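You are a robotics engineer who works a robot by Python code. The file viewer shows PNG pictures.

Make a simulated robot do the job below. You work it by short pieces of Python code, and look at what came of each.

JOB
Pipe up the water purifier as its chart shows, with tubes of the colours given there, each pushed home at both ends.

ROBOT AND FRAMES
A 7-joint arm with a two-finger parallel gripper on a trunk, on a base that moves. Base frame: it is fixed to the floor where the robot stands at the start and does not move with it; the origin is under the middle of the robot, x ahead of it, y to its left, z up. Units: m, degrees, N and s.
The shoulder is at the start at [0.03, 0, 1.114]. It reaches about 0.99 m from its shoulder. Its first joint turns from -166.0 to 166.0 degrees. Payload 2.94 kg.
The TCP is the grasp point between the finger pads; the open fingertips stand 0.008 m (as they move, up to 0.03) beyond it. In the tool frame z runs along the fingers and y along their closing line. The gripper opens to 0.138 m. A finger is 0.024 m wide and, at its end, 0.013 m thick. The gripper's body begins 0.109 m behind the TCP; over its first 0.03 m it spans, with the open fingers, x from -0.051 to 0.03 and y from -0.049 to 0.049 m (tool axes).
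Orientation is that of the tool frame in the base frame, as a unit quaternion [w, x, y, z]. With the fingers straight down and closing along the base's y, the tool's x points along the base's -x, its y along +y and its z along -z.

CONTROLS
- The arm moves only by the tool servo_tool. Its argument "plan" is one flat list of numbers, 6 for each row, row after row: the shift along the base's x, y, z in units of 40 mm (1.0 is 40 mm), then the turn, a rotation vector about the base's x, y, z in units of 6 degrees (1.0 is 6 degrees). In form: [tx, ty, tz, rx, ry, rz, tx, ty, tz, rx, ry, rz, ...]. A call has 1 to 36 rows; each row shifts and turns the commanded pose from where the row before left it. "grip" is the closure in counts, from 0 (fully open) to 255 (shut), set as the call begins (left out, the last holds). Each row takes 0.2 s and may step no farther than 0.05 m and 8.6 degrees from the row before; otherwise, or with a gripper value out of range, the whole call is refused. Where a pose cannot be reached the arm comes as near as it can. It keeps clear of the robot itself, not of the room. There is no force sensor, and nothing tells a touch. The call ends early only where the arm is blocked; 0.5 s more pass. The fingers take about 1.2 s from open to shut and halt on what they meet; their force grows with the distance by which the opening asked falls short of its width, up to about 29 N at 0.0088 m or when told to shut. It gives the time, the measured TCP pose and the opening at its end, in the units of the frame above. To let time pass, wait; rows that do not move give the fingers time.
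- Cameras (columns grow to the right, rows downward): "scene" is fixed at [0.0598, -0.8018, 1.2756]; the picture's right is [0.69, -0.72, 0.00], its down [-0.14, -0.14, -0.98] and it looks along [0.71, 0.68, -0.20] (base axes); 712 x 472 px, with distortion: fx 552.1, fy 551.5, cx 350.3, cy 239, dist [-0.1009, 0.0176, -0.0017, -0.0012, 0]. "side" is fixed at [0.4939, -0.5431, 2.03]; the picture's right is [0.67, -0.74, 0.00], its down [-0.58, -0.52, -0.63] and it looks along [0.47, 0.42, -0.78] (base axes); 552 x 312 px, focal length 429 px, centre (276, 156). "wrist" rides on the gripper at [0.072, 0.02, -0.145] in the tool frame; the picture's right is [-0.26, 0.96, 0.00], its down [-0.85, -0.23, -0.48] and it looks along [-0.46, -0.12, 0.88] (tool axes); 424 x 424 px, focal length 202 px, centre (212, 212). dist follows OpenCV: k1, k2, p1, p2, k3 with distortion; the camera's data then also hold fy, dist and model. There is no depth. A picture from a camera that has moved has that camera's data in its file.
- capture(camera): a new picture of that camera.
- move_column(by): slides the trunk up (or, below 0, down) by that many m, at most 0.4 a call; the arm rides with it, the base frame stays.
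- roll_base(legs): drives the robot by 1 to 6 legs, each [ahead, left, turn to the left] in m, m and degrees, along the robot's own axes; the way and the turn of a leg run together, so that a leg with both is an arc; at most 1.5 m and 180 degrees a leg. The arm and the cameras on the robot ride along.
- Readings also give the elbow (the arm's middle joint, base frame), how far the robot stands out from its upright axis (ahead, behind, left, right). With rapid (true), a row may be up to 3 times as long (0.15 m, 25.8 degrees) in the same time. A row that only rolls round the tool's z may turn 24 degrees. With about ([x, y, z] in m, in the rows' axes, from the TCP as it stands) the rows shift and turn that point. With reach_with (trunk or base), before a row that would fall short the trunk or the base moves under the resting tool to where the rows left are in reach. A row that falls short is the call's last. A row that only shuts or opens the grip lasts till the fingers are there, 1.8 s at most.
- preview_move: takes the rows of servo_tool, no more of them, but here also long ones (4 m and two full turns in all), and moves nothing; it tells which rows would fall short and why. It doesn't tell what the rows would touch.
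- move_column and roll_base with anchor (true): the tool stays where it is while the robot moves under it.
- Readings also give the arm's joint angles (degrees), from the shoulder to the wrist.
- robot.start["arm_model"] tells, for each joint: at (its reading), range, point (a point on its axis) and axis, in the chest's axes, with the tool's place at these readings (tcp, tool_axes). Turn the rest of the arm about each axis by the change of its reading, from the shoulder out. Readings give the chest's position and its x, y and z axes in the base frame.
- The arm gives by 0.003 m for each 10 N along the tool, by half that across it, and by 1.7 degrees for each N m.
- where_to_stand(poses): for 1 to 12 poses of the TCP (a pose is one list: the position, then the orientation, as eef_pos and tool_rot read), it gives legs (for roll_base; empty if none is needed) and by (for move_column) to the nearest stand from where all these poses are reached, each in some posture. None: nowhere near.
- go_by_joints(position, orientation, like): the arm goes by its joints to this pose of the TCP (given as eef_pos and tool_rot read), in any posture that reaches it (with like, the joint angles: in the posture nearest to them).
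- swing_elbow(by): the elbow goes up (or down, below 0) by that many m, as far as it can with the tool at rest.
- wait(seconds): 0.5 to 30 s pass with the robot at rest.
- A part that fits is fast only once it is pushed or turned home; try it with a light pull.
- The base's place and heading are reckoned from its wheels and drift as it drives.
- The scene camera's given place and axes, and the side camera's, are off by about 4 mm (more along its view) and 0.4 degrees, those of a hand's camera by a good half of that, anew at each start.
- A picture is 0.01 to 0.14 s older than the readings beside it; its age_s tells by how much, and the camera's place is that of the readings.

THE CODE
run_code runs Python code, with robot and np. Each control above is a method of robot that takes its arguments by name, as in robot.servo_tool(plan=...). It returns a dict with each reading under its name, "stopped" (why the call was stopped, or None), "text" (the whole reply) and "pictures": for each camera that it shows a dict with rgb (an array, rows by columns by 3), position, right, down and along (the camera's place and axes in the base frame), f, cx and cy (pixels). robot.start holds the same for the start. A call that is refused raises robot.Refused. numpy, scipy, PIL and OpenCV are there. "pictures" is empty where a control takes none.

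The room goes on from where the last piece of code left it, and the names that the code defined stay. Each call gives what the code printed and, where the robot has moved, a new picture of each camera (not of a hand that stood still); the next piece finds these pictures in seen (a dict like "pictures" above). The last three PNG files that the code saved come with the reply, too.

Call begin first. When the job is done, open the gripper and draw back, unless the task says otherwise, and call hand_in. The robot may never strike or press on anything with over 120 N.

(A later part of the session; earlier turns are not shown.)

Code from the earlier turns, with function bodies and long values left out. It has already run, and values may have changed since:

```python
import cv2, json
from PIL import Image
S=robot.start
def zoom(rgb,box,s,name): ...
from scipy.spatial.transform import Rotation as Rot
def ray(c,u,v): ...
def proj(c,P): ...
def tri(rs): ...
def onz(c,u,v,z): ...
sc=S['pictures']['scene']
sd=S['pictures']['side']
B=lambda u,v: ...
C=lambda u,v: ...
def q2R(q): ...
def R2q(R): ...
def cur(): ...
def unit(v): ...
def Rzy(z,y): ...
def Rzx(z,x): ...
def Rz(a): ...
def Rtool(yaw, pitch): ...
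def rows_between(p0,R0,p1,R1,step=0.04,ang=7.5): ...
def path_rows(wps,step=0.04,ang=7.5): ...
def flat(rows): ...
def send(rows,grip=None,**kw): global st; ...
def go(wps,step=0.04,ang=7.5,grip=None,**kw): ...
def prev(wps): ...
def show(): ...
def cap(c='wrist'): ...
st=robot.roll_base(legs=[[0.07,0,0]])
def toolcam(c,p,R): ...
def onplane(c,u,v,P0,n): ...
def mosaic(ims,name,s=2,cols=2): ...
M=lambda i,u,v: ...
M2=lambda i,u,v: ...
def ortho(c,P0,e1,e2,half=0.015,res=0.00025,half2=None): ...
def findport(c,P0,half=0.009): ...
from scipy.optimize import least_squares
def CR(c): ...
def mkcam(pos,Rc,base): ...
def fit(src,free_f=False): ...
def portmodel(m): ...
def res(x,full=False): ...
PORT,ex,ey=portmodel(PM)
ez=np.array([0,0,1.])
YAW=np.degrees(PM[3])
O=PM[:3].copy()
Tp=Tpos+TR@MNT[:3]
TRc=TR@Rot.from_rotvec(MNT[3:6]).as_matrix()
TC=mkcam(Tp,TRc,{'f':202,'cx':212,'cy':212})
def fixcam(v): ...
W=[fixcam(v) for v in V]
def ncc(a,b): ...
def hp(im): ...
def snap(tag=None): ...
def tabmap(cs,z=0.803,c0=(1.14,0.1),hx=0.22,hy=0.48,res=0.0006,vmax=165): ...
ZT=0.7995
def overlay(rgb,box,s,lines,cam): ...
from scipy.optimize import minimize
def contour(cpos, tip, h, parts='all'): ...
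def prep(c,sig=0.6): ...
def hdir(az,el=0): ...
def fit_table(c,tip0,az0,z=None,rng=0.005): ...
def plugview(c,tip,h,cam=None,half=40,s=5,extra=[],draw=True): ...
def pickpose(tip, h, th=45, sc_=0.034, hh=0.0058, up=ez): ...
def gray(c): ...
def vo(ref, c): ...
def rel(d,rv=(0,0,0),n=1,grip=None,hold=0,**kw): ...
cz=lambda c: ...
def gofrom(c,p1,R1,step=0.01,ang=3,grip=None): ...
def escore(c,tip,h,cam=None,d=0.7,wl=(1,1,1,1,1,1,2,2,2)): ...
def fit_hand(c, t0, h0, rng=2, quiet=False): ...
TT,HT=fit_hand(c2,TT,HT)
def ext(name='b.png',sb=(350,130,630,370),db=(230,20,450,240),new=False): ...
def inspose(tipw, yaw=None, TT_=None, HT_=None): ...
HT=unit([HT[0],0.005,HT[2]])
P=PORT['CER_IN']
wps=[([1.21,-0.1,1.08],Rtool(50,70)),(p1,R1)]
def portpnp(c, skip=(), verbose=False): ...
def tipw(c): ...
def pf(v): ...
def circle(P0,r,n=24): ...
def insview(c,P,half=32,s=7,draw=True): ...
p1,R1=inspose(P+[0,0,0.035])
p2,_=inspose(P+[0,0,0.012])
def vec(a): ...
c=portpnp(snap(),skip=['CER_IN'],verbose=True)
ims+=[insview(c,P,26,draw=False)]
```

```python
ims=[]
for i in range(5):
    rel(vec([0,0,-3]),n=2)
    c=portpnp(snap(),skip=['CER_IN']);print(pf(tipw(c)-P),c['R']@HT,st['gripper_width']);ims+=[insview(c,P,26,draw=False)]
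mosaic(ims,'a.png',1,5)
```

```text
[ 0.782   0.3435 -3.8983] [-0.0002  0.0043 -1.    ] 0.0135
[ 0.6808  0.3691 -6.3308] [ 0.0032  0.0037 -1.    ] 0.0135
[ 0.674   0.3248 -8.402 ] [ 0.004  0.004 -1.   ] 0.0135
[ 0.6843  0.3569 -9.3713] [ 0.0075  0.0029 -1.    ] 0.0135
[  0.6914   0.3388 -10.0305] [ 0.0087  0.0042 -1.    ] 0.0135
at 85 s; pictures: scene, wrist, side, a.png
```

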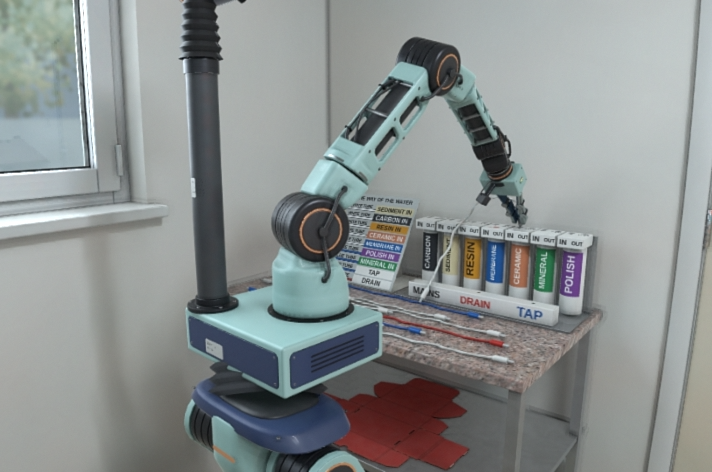

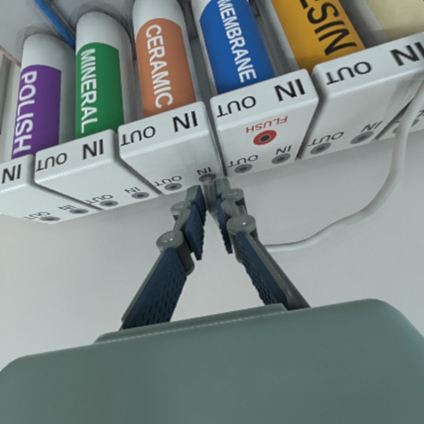

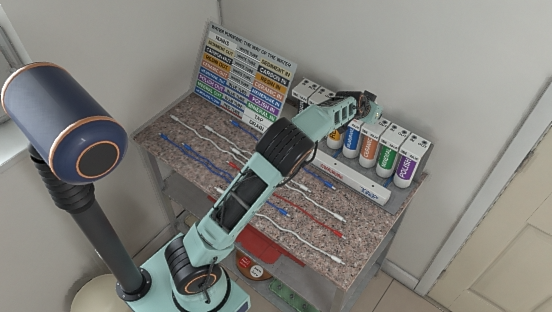

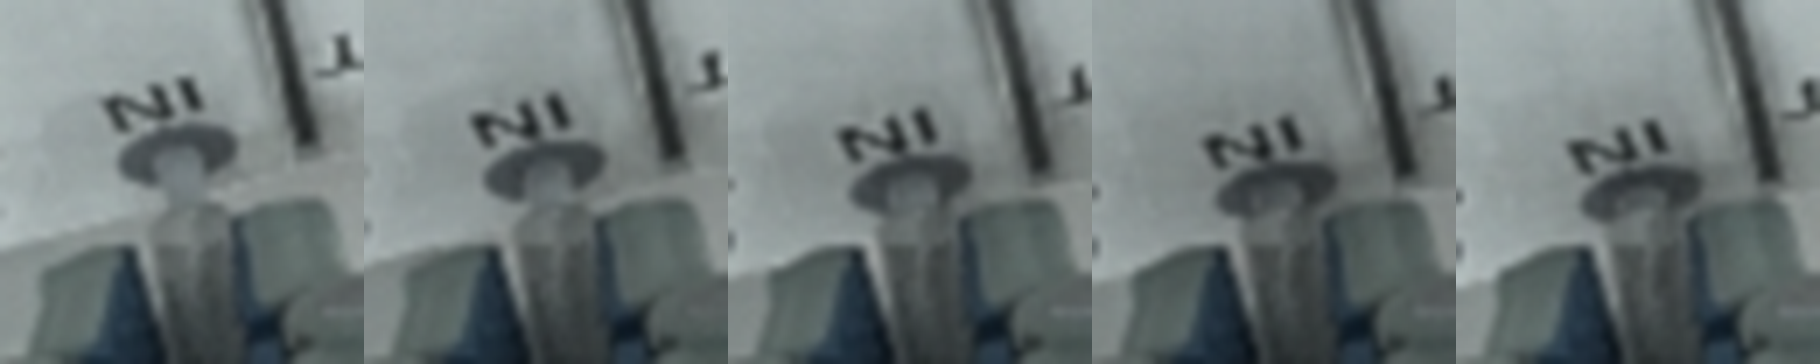

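```python
ims=[]
for i in range(3):
    rel(vec([0,0,-2]),n=2)
    c=portpnp(snap(),skip=['CER_IN']);print(pf(tipw(c)-P),c['R']@HT,st['gripper_width'],st['eef_pos']);ims+=[insview(c,P,20,10,draw=False)]
ims+=[insview(c,P,20,10)]
mosaic(ims,'a.png',1,4)
```

```text
[  0.7601   0.3659 -10.6579] [ 0.0132  0.0035 -0.9999] 0.0135 [1.4062, -0.1328, 1.0508]
[  0.7566   0.367  -14.4573] [ 0.0098  0.0033 -0.9999] 0.0135 [1.4051, -0.1312, 1.0479]
[  0.9002   0.3626 -14.8745] [ 0.0126  0.0032 -0.9999] 0.0135 [1.405, -0.1311, 1.0477]
at 87 s; pictures: scene, wrist, side, a.png
```

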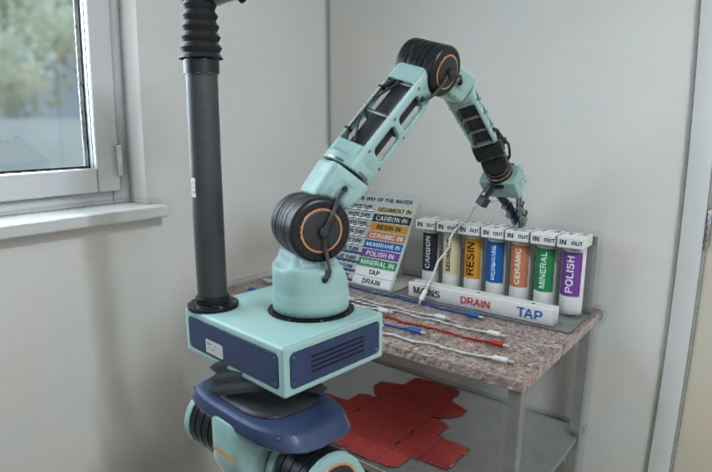

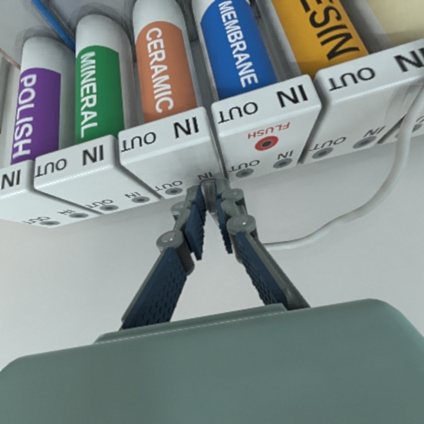

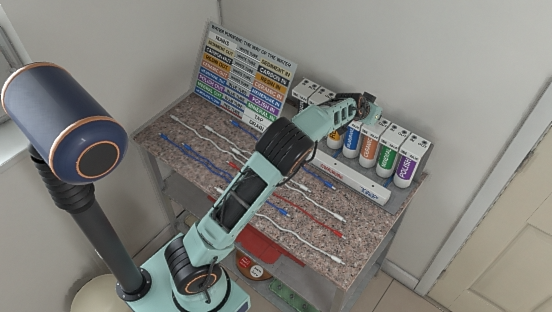

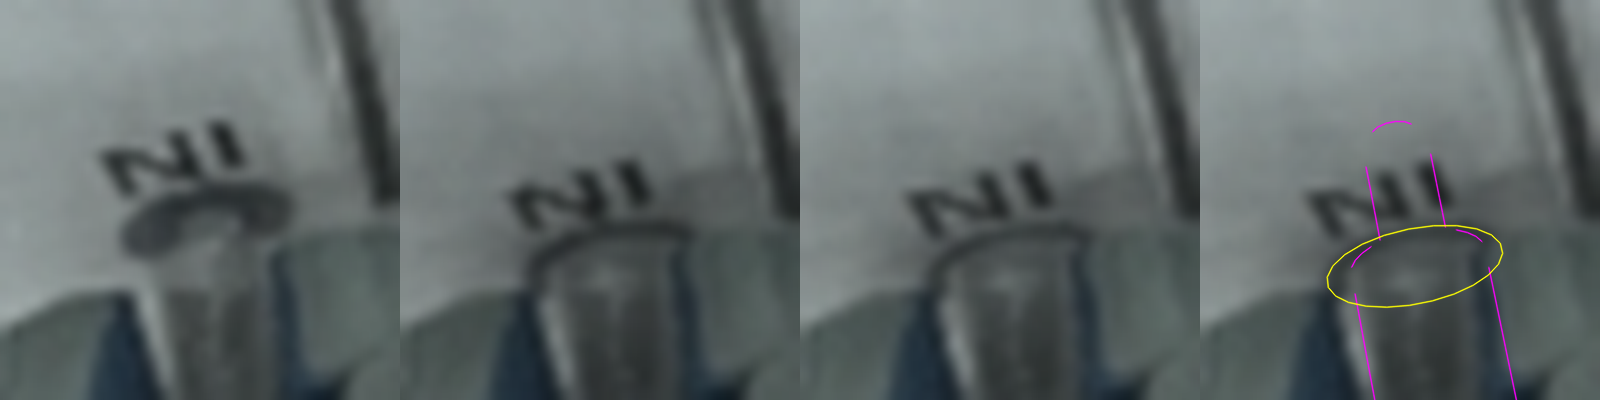

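```python
ims=[]
for dz in(6,3,3,2):
    rel(vec([0,0,dz]),n=2)
    c=portpnp(snap(),skip=['CER_IN']);print(pf(tipw(c)-P),c['R']@HT,st['gripper_width'],st['eef_pos']);ims+=[insview(c,P,20,8,draw=False)]
mosaic(ims,'a.png',1,4)
```

```text
[  0.8217   0.3495 -14.9199] [ 0.0057  0.003  -1.    ] 0.0135 [1.4053, -0.1311, 1.0478]
[  0.7529   0.3687 -14.9389] [-0.      0.0025 -1.    ] 0.0135 [1.4055, -0.1311, 1.0479]
[  0.5425   0.4154 -14.9361] [-0.0058  0.0033 -1.    ] 0.0135 [1.4056, -0.1311, 1.048]
[  0.4629   0.4157 -14.929 ] [-0.0118  0.004  -0.9999] 0.0135 [1.4068, -0.1328, 1.0481]
at 89 s; pictures: scene, wrist, side, a.png
```

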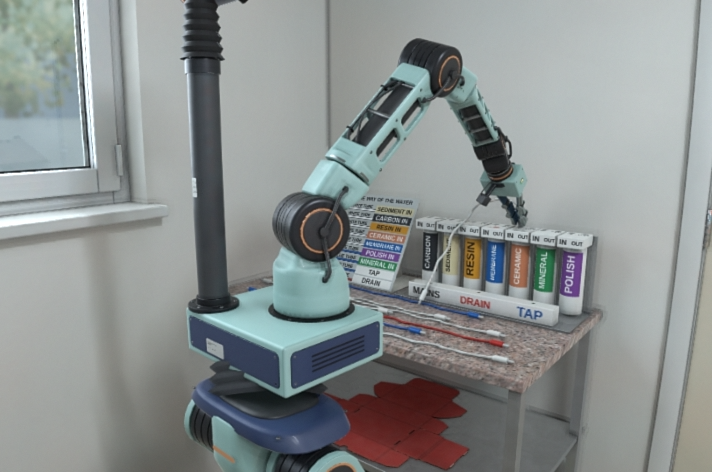

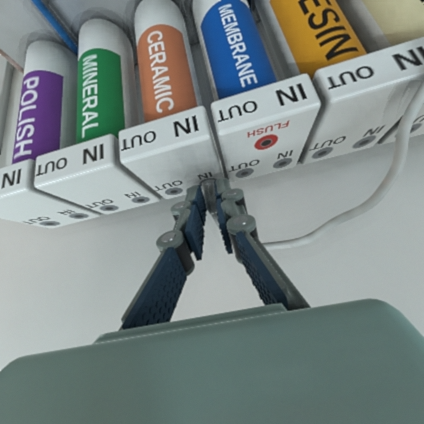

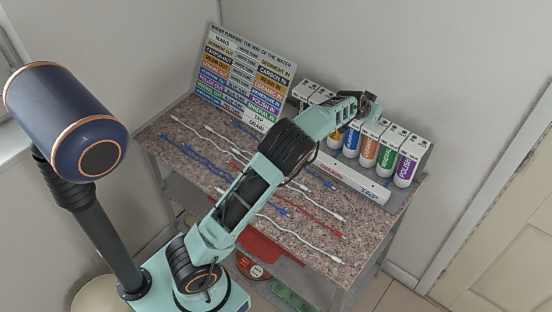

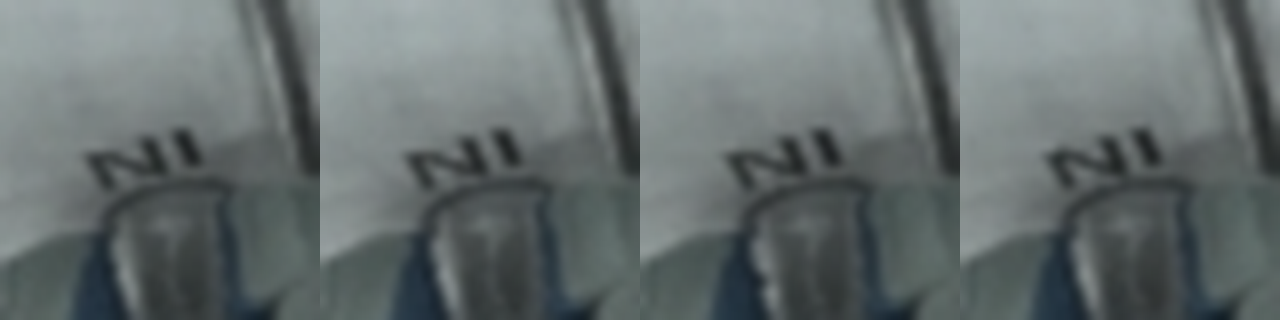

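```python
rel(vec([0,0,-5]),n=2)
rel([0,0,0],grip=210)
rel(vec([-30,0,15]),n=4)
c=portpnp(snap(),skip=['CER_IN'],verbose=True)
def seatview(c,P,half=30,s=6):
    return plugview(c,P+[0,0,-0.014],-ez,None,half,s,draw=True)
Image.fromarray(seatview(c,P)).save('a.png')
rel(vec([-120,-20,30]),n=6)
go([([1.22,0.0,0.98],Rtool(YAW,70))],step=0.03);show()
A=snap()
ext(new=True)
```

```text
pnp 11 [-0.8056  1.2418  0.8958] res 0.03342245870804561
t 95.0 pos [1.2204, -0.0012, 0.9789] q [0.17, -0.031, 0.985, 0.007] w 0.024 J [14.0, 28.5, 35.9, 104.5, -35.0, 36.7, 37.4] elbow [0.863, -0.1467, 1.418]
at 95 s; pictures: scene, wrist, side, a.png, b.png
```

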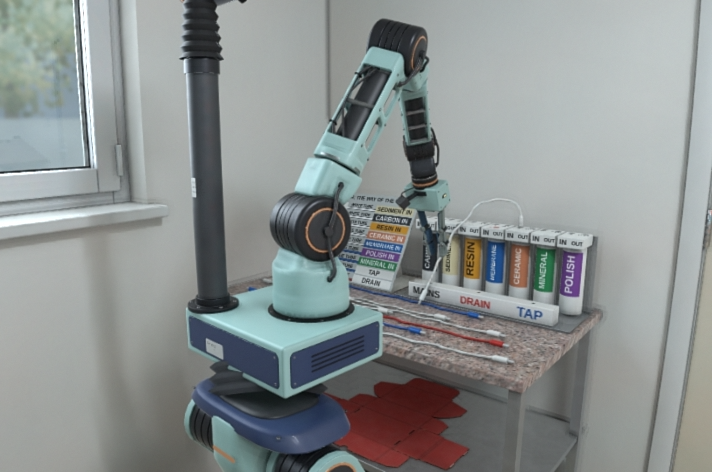

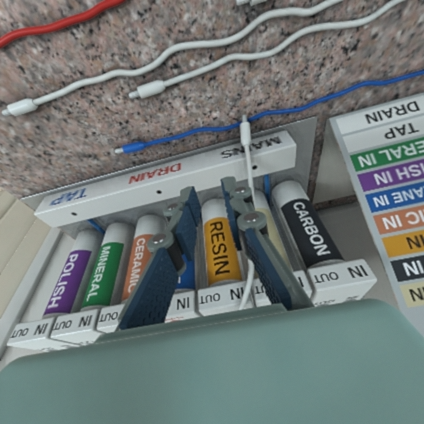

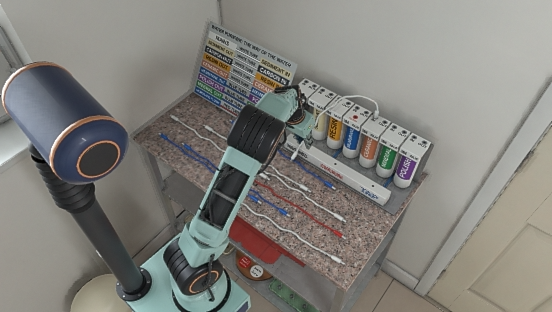

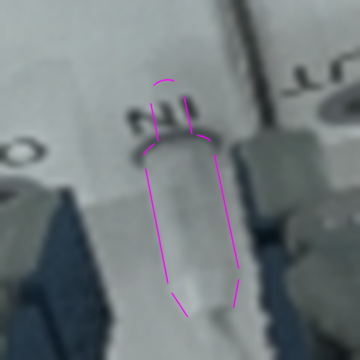

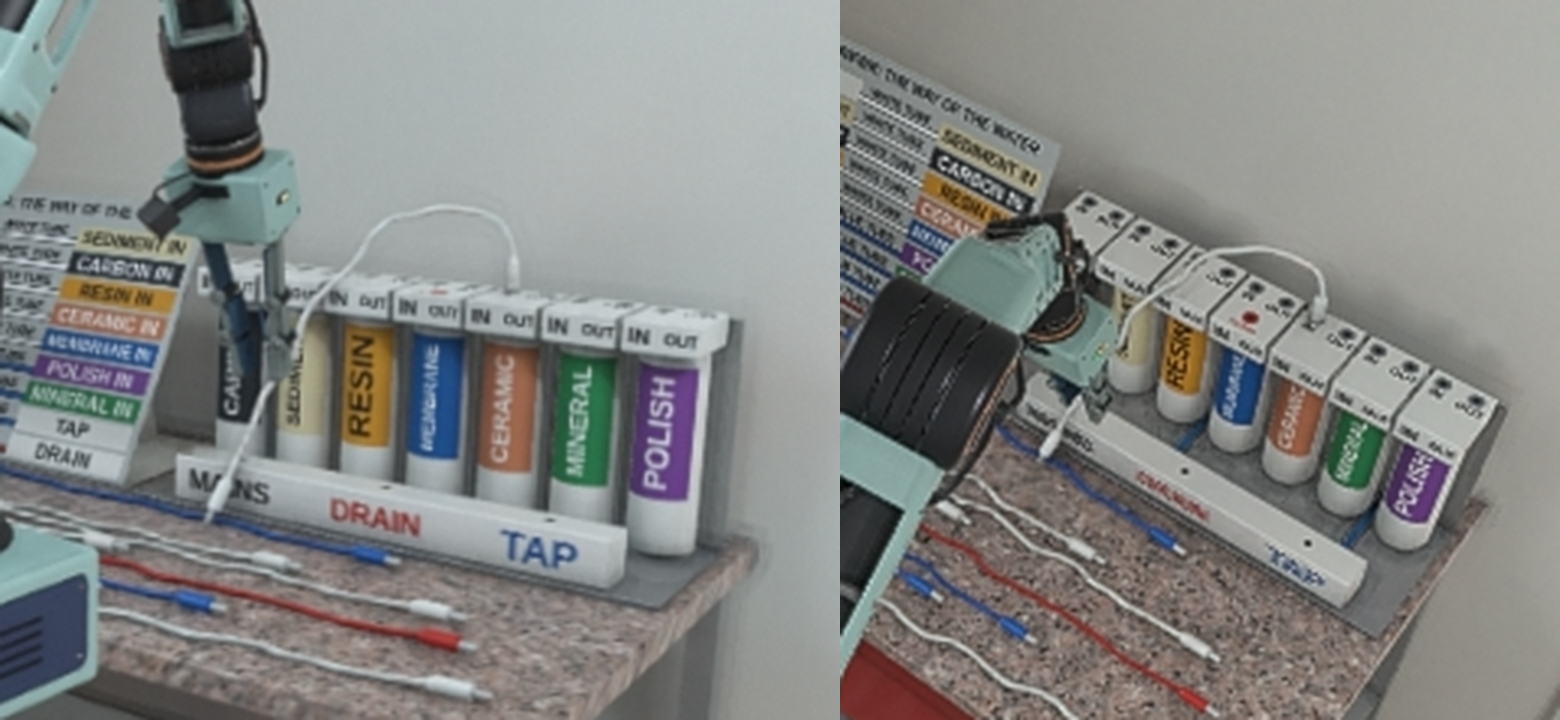

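```python
def fit_multi(cs,tip0,h0,rng=3,verbose=True,slack=True):
    e1=unit(np.cross(h0,[0.3,0.2,1.0] if abs(h0[2])<0.9 else [1,0,0]));e2=np.cross(h0,e1);mid=tip0-h0*0.025
    def pose(x):
        h=unit(h0+(e1*x[3]+e2*x[4])*0.04);return mid+x[:3]*1e-3+h*0.025,h
    def f(x,d=0.7):
        t,h=pose(x);return -sum(escore(c,t,h,d=d) for c in cs)/len(cs)
    best=None;rs=np.random.RandomState(0)
    cand=[np.zeros(5)]+[rs.uniform(-1,1,5)*[rng,rng,rng,2.5,2.5] for _ in range(250)]
    cand=sorted(cand,key=lambda x:f(x,1.5))[:3]
    for x in cand:
        for d,sz in((1.3,1.0),(0.7,0.4)):
            r_=minimize(f,x,args=(d,),method='Nelder-Mead',options=dict(xatol=0.03,fatol=1e-3,initial_simplex=np.vstack([x,x+sz*np.eye(5)])));x=r_.x
        if best is None or r_.fun<best.fun:best=r_
    t,h=pose(best.x)
    if verbose:print('multi',t,h,'az %.1f el %.1f'%azel(h),[round(escore(c,t,h),2) for c in cs])
    return t,h
def azel(h):return np.degrees(np.arctan2(h[1],h[0])),np.degrees(np.arcsin(h[2]))
cs=[]
for pos,R_ in[([1.21,0.0,0.88],Rtool(YAW+15,75)),([1.19,0.09,0.87],Rtool(YAW-25,80))]:
    go([(pos,R_)],step=0.03);cs.append(snap())
mosaic([c['rgb'][:300] for c in cs],'a.png',2,2)
```

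```text
at 98 s; pictures: scene, wrist, side, a.png
```

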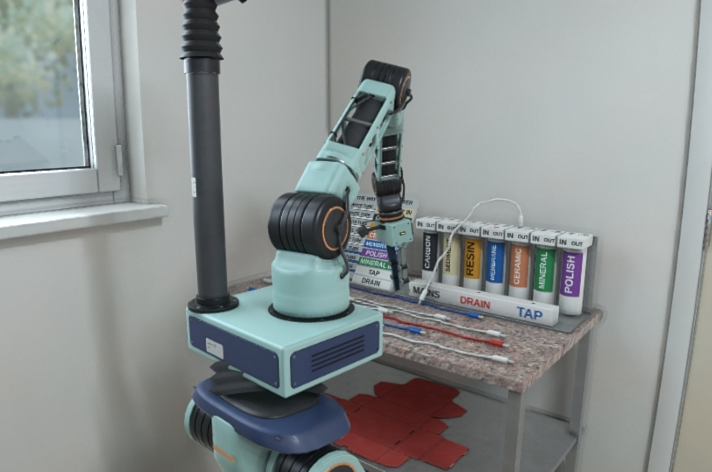

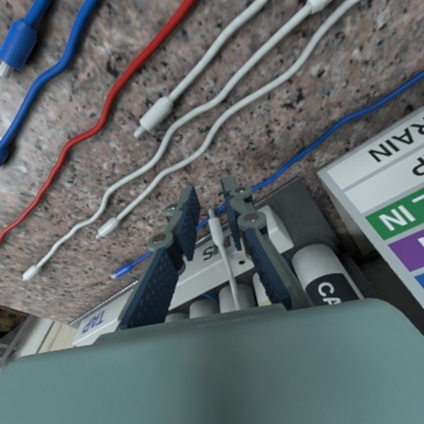

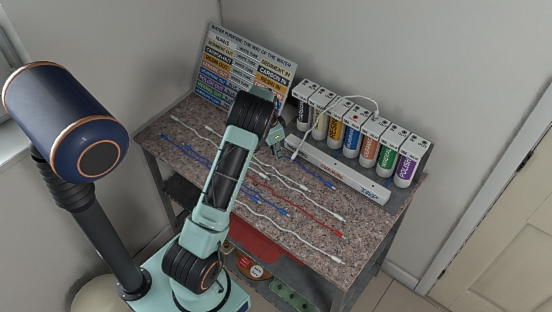

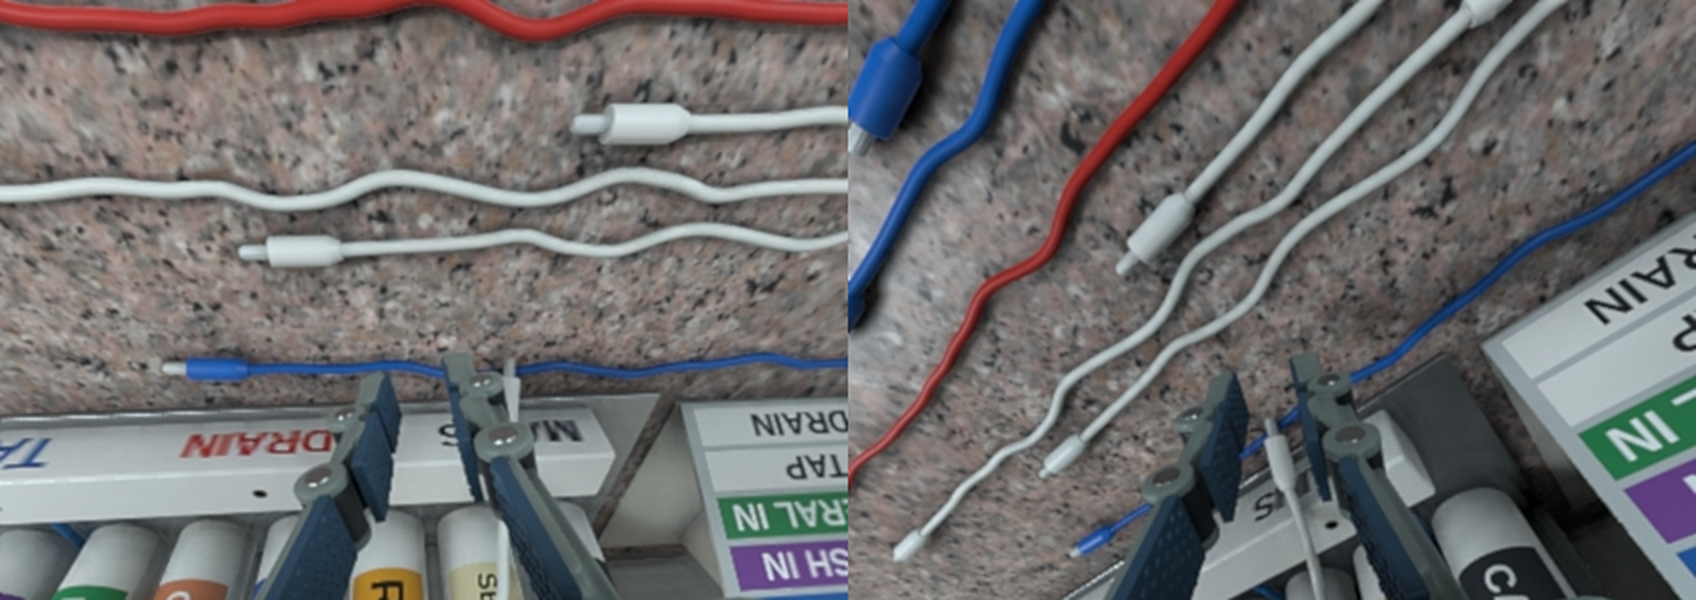

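```python
t0,e=tri([ray(A,244.5,115),ray(cs[1],211.5,209.5),ray(cs[0],254.5,179)]);b0,e2=tri([ray(A,246,148),ray(cs[1],219.5,245)])
print(t0,e,b0,e2,np.linalg.norm(t0-b0),azel(unit(t0-b0)))
def lookpose(target,R,dist=0.19,px=(212,110)):
    _,d=ray(TC,*px);return np.array(target)-R@(Tp+d*dist),R
def lowest(p,R,w=0.024):
    pts=[[sx*0.012,sy*(w/2+0.013),0.031] for sx in(-1,1) for sy in(-1,1)]
    return (p+np.array(pts)@R.T)
mid=(t0+b0)/2
wl=[lookpose(mid,Rtool(YAW-45,65),0.2),lookpose(mid,Rtool(YAW+50,65),0.2)]
for p_,R_ in wl:print(p_,lowest(p_,R_).max(0),lowest(p_,R_).min(0))
```

```text
[1.2352 0.0614 0.8011] [np.float64(0.0009027079353171135), np.float64(0.0006533797581235732), np.float64(0.00039090059898057257)] [1.2615 0.0534 0.8387] [np.float64(0.0015016121259097035), np.float64(0.0015016121259095268)] 0.04652881756333178 (np.float64(163.06481072713265), np.float64(-53.86522203225388))
[1.2615 0.0197 0.8987] [1.296  0.0369 0.8757] [ 1.2465 -0.0149  0.8655]
[1.2847 0.0737 0.8987] [1.3191 0.1079 0.8757] [1.2659 0.0606 0.8655]
at 98 s; pictures: none, as the robot has not moved
```

```python
wl=[lookpose(mid,Rtool(YAW,75),0.21,(95,160)),lookpose(mid,Rtool(YAW,75),0.21,(345,110))]
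for p_,R_ in wl:print(p_,lowest(p_,R_).max(0),lowest(p_,R_).min(0))
cs=[cs[1]]
for w_ in wl:
    go([([1.19,w_[0][1],0.9],w_[1]),w_],step=0.03);cs.append(snap())
tip,h=fit_multi(cs,t0,unit(t0-b0))
mosaic([plugview(c,tip,h,half=32) for c in cs],'a.png',1,3)
```

```text
[1.2867 0.1496 0.8674] [1.3077 0.1757 0.8405] [1.2816 0.1245 0.8343]
[ 1.2822 -0.0631  0.866 ] [ 1.3032 -0.037   0.8391] [ 1.2771 -0.0883  0.8329]
STOPPED stopped in row 5: the arm was blocked; the commanded pose is now the measured one
multi [1.2358 0.0599 0.7989] [-0.4746  0.0968 -0.8749] az 168.5 el -61.0 [np.float64(8.31), np.float64(8.29), np.float64(8.97)]
at 101 s; pictures: scene, wrist, side, a.png
```

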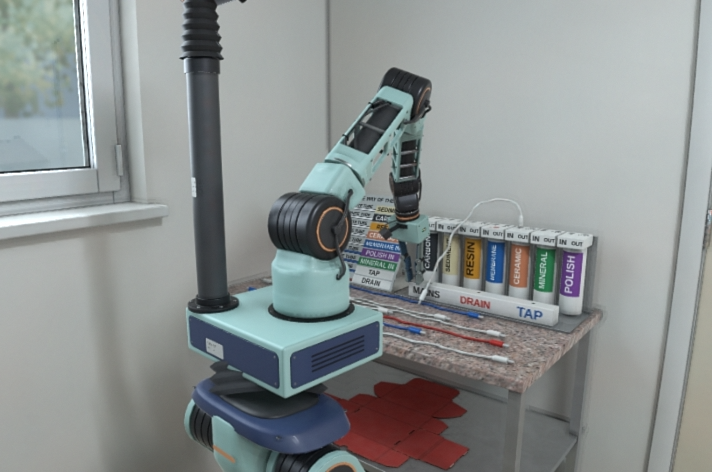

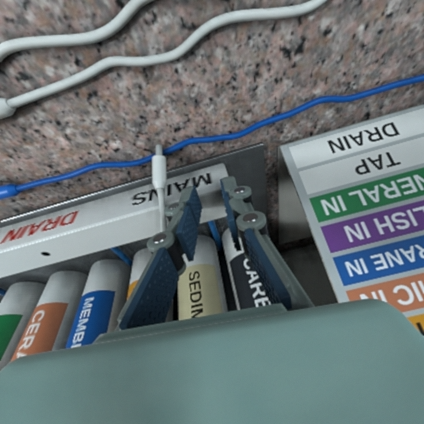

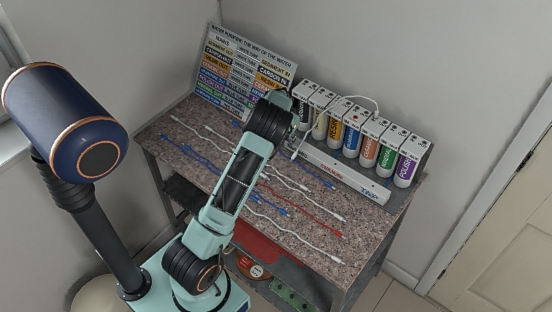

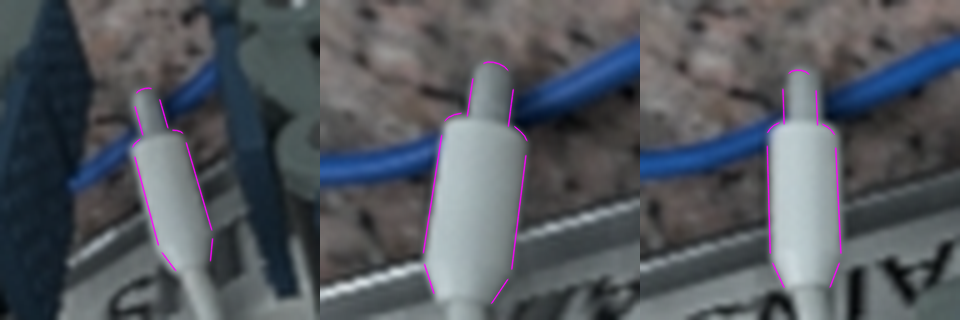

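```python
show()
c=snap();pc=portpnp(c,verbose=True)
a,b=seen['side']['rgb'].astype(int),S['pictures']['side']['rgb'].astype(int)
for nm,(x0,y0,x1,y1) in{'tap':(350,175,400,210),'polish':(385,130,435,190),'chart':(195,22,255,90)}.items():
    print(nm,cv2.phaseCorrelate(a[y0:y1,x0:x1].mean(2),b[y0:y1,x0:x1].mean(2)))
def PF(P):return (np.atleast_2d(P)-[O[0],O[1],0])@np.stack([ex,ey,ez],1)
def WF(a,b,z):return np.array([O[0],O[1],0])+ex*a+ey*b+ez*z
# outline measures
w=W[13];print('bar',PF(onz(w,236/2,(968-660)/2,0.8503)),PF(onz(w,275/2,(1020-660)/2,0.8503)));w=W[11];print(PF(onz(w,587/2,213/2,0.8503)),PF(onz(w,575/2,288/2,0.8503)),'plate',PF(onz(w,663/2,113/2,0.803)),'chart',PF(onz(w,697/2,120/2,0.801)))
w=W[0];print('head',PF(onz(w,188/2,220/2,1.0154)),PF(onz(w,283/2,362/2,1.0154)));w=W[3];print(PF(onz(w,(1390-848)/2,(742-660)/2,1.0154)))
print('chartTR',PF([1.4253-0.012,0.2065-0.008,1.0653]))
print('wall',PF(tri([ray(sc,*B(1338,420)),ray(sd,*C(1228,655))])[0]),PF([0.9386,0.6017,0.78]))
```

```text
t 101.1 pos [1.2583, 0.0994, 0.8792] q [0.149, -0.032, 0.988, 0.035] w 0.0232 J [-1.7, 46.5, 28.9, 90.6, -40.4, 34.7, 46.4] elbow [0.9495, -0.093, 1.3418]
pnp 1 [ 0.7548 -0.0394  0.9771] res 0.011694803380805753
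tap ((0.021816525728013403, -0.019291859800315336), 0.953488038846318)
polish ((-0.0330237260414421, -0.07261426713311181), 0.9538881289935645)
chart ((0.0210120399723408, -0.004994233719074259), 0.9383211556730432)
bar [[-0.1476 -0.2028  0.8503]] [[-0.1093 -0.2062  0.8503]]
[[-0.1501  0.2082  0.8503]] [[-0.1089  0.2087  0.8503]] plate [[-0.1497  0.2569  0.803 ]] chart [[-0.1406  0.2754  0.801 ]]
head [[-0.0638 -0.2393  1.0154]] [[ 0.0132 -0.2417  1.0154]]
[[-0.0624  0.2431  1.0154]]
chartTR [[0.0039 0.2771 1.0653]]
wall [[ 0.0886 -0.2576  0.8039]] [[-0.4461  0.7076  0.78  ]]
at 101 s; pictures: none, as the robot has not moved
```

```python
BOX={'table':([-0.45,-0.27,0.3],[0.09,0.71,ZT]),'plate':([-0.151,-0.257,0.7],[0.03,0.257,0.8035]),'bar':([-0.149,-0.209,0.7],[-0.107,0.209,0.8505]),
     'heads':([-0.064,-0.245,0.7],[0.02,0.245,1.0155]),'wall':([0.09,-2,0],[1,2,3]),'lwall':([-2,0.70,0],[1,2,3])}
def sdf(Pw):
    Q=PF(Pw);out={}
    for k,(lo,hi) in BOX.items():
        d=np.maximum(np.array(lo)-Q,Q-np.array(hi));out[k]=np.linalg.norm(np.maximum(d,0),axis=1)+np.minimum(d.max(1),0)
    n=unit([-0.265,0.146]);d=np.stack([(Q[:,0]+0.142)*n[0]+(Q[:,2]-0.8)*n[1],0.274-Q[:,1],Q[:,2]-1.067],1)
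    out['chart']=np.linalg.norm(np.maximum(d,0),axis=1)+np.minimum(d.max(1),0)
    return out
def gpts(w):
    L=[]
    for sy in(-1,1):
        for sx in(-1,1):
            for yy in(0,0.013):
                for z in(0.030,0.02,0.01,0):L.append([sx*0.012,sy*(w/2+yy),z,0])
            for z in(-0.008,-0.03,-0.05):L.append([sx*0.008,sy*(w/2+0.014),z,0.009])
            for f in(0.33,0.66):L.append([sx*0.008,sy*((w/2+0.014)*(1-f)+0.04*f),-0.05-0.059*f,0.009])
        for x in(-0.051,-0.03,-0.01,0.01,0.03):
            for z in(-0.109,-0.14,-0.17):L.append([x,sy*0.05,z,0]);L.append([x,sy*0.017,z,0])
    L.append([0.08,0.021,-0.158,0.026])
    for z in(-0.19,-0.22):L.append([0,0,z,0.045])
    L.append([0,0,-0.272,0.065])
    return np.array(L)
def clear(p,R,w=None,ignore=()):
    g=gpts(st['gripper_width'] if w is None else w);d=sdf(p+g[:,:3]@R.T)
    return min((float((v-g[:,3]).min()),k,int(np.argmin(v-g[:,3]))) for k,v in d.items() if k not in ignore)
def pathclear(wps,w=None,start=None):
    p,R=cur() if start is None else start;worst=(9,'',0)
    for p1,R1 in wps:
        p1=np.array(p1,float);rv=Rot.from_matrix(R1@R.T).as_rotvec();n=int(max(np.linalg.norm(p1-p)/0.006,np.linalg.norm(rv)/0.03))+1
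        for f in np.arange(1,n+1)/n:worst=min(worst,clear(p+(p1-p)*f,Rot.from_rotvec(rv*f).as_matrix()@R,w))
        p,R=p1,R1
    return worst
def go(wps,step=0.03,ang=6,grip=None,margin=0.008,**kw):
    w=None if grip is None or grip==255 else max(st['gripper_width'],(255-grip)*0.00054)
    m=min(margin,clear(*cur(),w)[0]-0.001);wc=pathclear(wps,w)
    if wc[0]<m:raise RuntimeError('clearance %s'%(wc,))
    if not send(path_rows(wps,step,ang),grip,**kw):raise RuntimeError('stopped')
print(clear(*cur()))
go([([1.19,0.10,0.91],Rtool(YAW,75))],margin=0.003)
w_=lookpose(mid,Rtool(YAW,75),0.26,(330,150));print(w_[0],clear(*w_))
go([([1.19,w_[0][1],0.91],w_[1]),w_]);cs.append(snap());cs=[cs[1],cs[2],cs[3]]
tip,h=fit_multi(cs,tip,h,rng=2)
mosaic([plugview(c,tip,h,half=32) for c in cs],'a.png',1,3)
```

```text
(0.002196700559867426, 'bar', 4)
[ 1.2299 -0.0756  0.8947] (0.03259845818567267, 'bar', 60)
multi [1.235  0.0613 0.8008] [-0.5135  0.1396 -0.8466] az 164.8 el -57.8 [np.float64(8.15), np.float64(9.09), np.float64(9.06)]
at 104 s; pictures: scene, wrist, side, a.png
```

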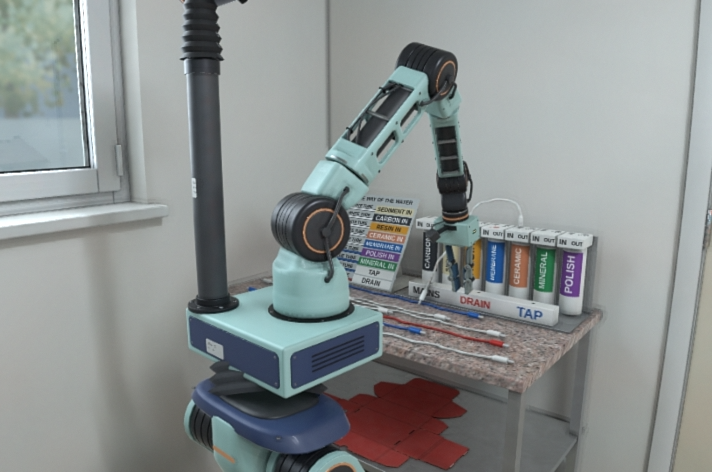

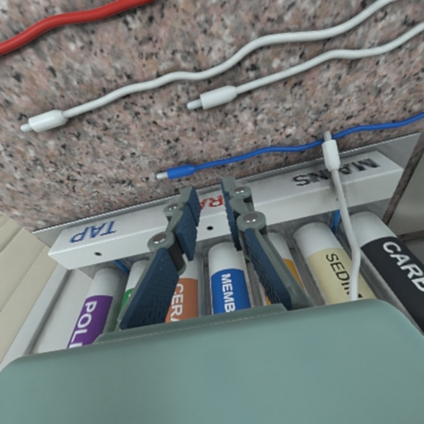

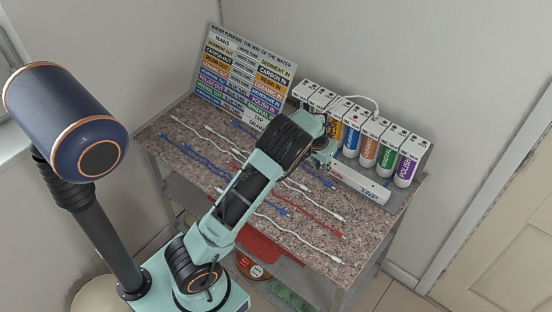

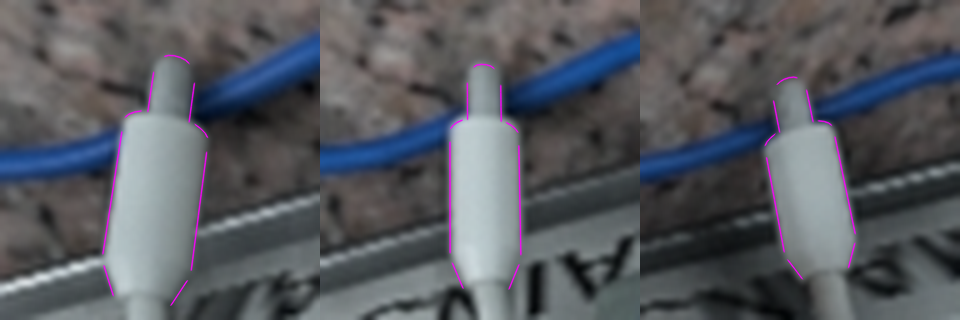

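```python
def fit_single(c,tip0,h0,rng=2.5):
    # shifts across the line of sight and the turn in the picture
    vd=unit(tip0-h0*0.025-c['position']);n=unit(np.cross(h0,vd));mid=tip0-h0*0.025
    def pose(x):
        h=unit(h0+n*x[2]*0.035);return mid+(h0*x[0]+n*x[1])*1e-3+h*0.025,h
    f=lambda x,d=0.7:-escore(c,*pose(x),d=d)
    gr=np.arange(-rng,rng+.1,1.25)
    best=min([(f([a,b,e],1.3),a,b,e) for a in gr for b in gr for e in(-2,0,2)])
    r_=minimize(f,best[1:],method='Nelder-Mead',options=dict(xatol=0.02,fatol=1e-4,initial_simplex=np.vstack([best[1:],best[1:]+0.6*np.eye(3)])))
    print('single',r_.x,round(-r_.fun,2));return pose(r_.x)
def intool(c,tip,h):return c['R'].T@(tip-c['p']),c['R'].T@h
def approach(tip,h,th=45,sc_=0.034,hh=0.008,up=ez,back=0.035,via=[],g=206,cs=None):
    pp,Rp=pickpose(tip,h,th,sc_,hh,up);print('grasp clear',clear(pp,Rp,0.026))
    go(via+[(pp-Rp[:,2]*back,Rp)],grip=g,margin=0.005)
    c=snap()
    tip,h=fit_multi(cs+[c],tip,h,rng=1.5) if cs else fit_single(c,tip,h)
    i0=plugview(c,tip,h,half=36)
    pp,Rp=pickpose(tip,h,th,sc_,hh,up);assert clear(pp,Rp,0.026)[0]>0.002,clear(pp,Rp,0.026)
    gofrom(c,pp,Rp,step=0.008)
    c=snap();t2,h2=fit_single(c,tip,h);print('in tool',*intool(c,t2,h2),'want',*intool({'p':pp,'R':Rp},tip,h))
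    return t2,h2,c,[i0,plugview(c,t2,h2,half=36)]
pp,Rp=pickpose(tip,h,45,0.034,0.008)
tip,h,c,ims=approach(tip,h,via=[([1.19,-0.03,0.91],Rtool(YAW,75)),([1.19,0.06,0.91],Rp)],cs=cs)
mosaic(ims,'a.png',1,2);show()
```

```text
grasp clear (0.001300975232638668, 'bar', 60)
multi [1.2351 0.0612 0.8009] [-0.5106  0.1357 -0.8491] az 165.1 el -58.1 [np.float64(8.17), np.float64(8.92), np.float64(9.11), np.float64(8.7)]
Traceback (most recent call last):
  File "code35", line 24, in <module>
    tip,h,c,ims=approach(tip,h,via=[([1.19,-0.03,0.91],Rtool(YAW,75)),([1.19,0.06,0.91],Rp)],cs=cs)
                ~~~~~~~~^^^^^^^^^^^^^^^^^^^^^^^^^^^^^^^^^^^^^^^^^^^^^^^^^^^^^^^^^^^^^^^^^^^^^^^^^^^
  File "code35", line 19, in approach
    pp,Rp=pickpose(tip,h,th,sc_,hh,up);assert clear(pp,Rp,0.026)[0]>0.002,clear(pp,Rp,0.026)
                                              ^^^^^^^^^^^^^^^^^^^^^^^^^^^
AssertionError: (0.0013672154487698873, 'bar', 60)
at 106 s; pictures: scene, wrist, side
```

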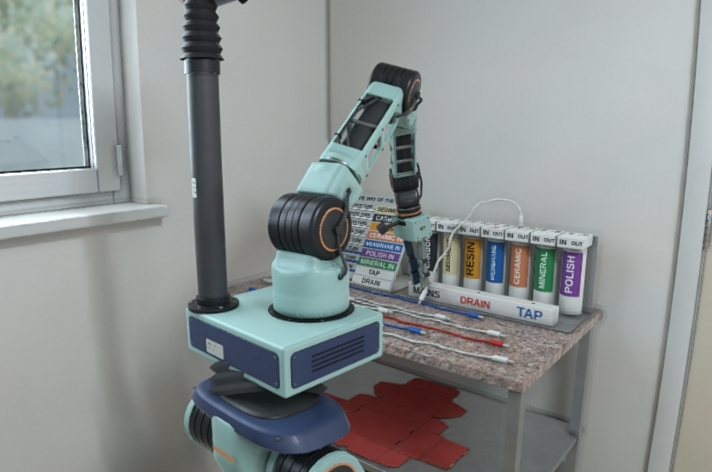

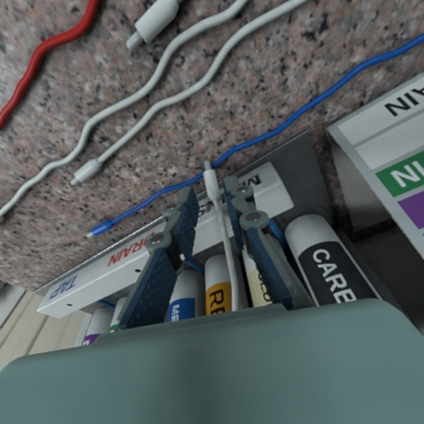

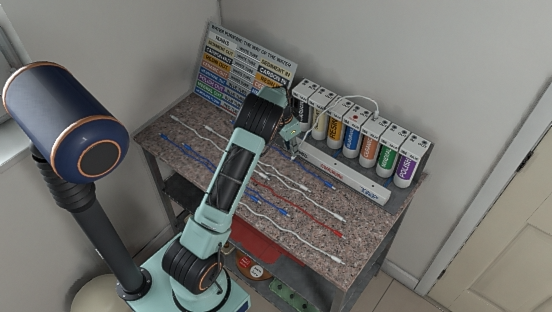

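```python
for up_ in(ez,-ex):
    for hh in(0.008,0.007):print(clear(*pickpose(tip,h,45,0.034,hh,up_),0.026))
tip,h,c,ims=approach(tip,h,hh=0.007,up=-ex,cs=cs+[W[-1]])
mosaic(ims,'a.png',1,2);show()
```

```text
(0.001300975232638668, 'bar', 60)
(0.0021034272761344674, 'bar', 60)
(0.009103413549140543, 'bar', 0)
(0.009966900524886302, 'bar', 4)
grasp clear (0.009966900524886302, 'bar', 4)
multi [1.2351 0.0614 0.801 ] [-0.5076  0.1362 -0.8508] az 165.0 el -58.3 [np.float64(8.15), np.float64(9.0), np.float64(8.99), np.float64(8.52), np.float64(8.54)]
single [-0.656   0.3265 -0.2825] 8.08
in tool [0.0171 0.0013 0.0476] [0.7058 0.0088 0.7083] want [ 0.017  -0.      0.0491] [ 0.7071 -0.      0.7071]
t 109.0 pos [1.2407, 0.0506, 0.8504] q [0.127, -0.016, 0.987, 0.1] w 0.0264 J [11.2, 47.5, 33.4, 98.3, -34.9, 26.4, 36.8] elbow [0.9527, -0.1572, 1.3367]
at 109 s; pictures: scene, wrist, side, a.png
```

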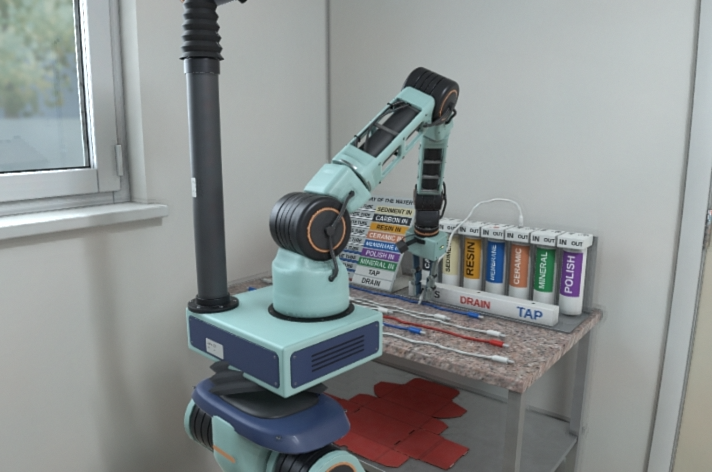

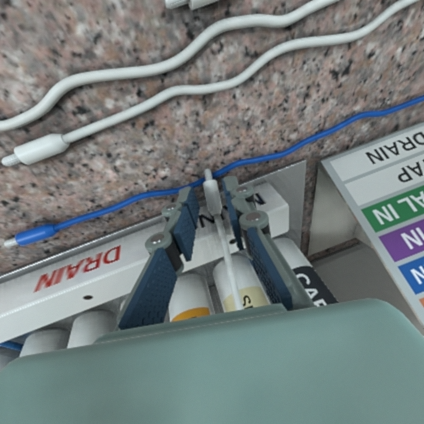

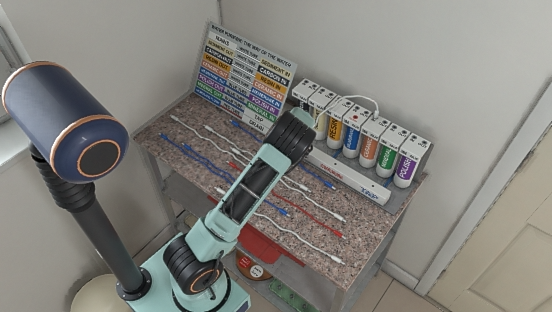

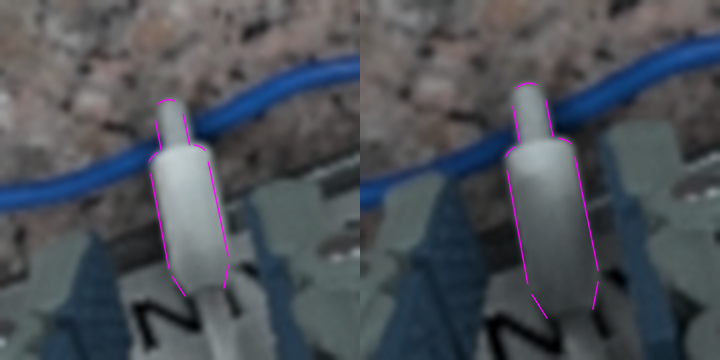

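```python
def closeon(tip,h,c):
    global TT,HT
    t1,h1=intool(c,tip,h);t1[1]=0.0001;h1[1]=0;h1=unit(h1)
    rel([0,0,0],grip=255,hold=1);c1=snap();print('width',st['gripper_width'])
    TT,HT=fit_hand(c1,t1,h1);HT=unit([HT[0],np.clip(HT[1],-0.01,0.01),HT[2]]);print(TT,HT)
    return plugview(c1,TT,HT,TC,half=36)
def handcheck():
    c=snap();fit_hand(c,TT,HT);print('width',st['gripper_width']);return plugview(c,TT,HT,TC,half=36)
ims=[closeon(tip,h,c)]
p,R=cur();go([(p+[-0.01,0,0.04],R)],step=0.015,margin=0.004);ims.append(handcheck())
P=PORT['RES_OUT']
go([inspose([1.25,0.03,0.93]),inspose(P+[0,0,0.035]-ex*0.14)],step=0.025,ang=4);ims.append(handcheck());show()
mosaic(ims,'a.png',1,3);ext(new=True)
```

```text
width 0.0136
hand fit [-0.4875  0.2821  0.6318] 8.09964185288496
[0.0168 0.0004 0.0473] [0.7058 0.01   0.7083]
hand fit [ 0.1023 -0.0806  0.0118] 8.178202191993858
width 0.0136
hand fit [ 1.2399 -1.2688 -0.6099] 6.79579469213317
width 0.0136
t 114.5 pos [1.2619, -0.0349, 1.0973] q [0.379, -0.028, 0.925, 0.009] w 0.0136 J [0.7, 11.0, 12.4, 113.7, -33.6, 13.1, 36.6] elbow [0.7693, -0.1118, 1.4632]
at 115 s; pictures: scene, wrist, side, a.png, b.png
```

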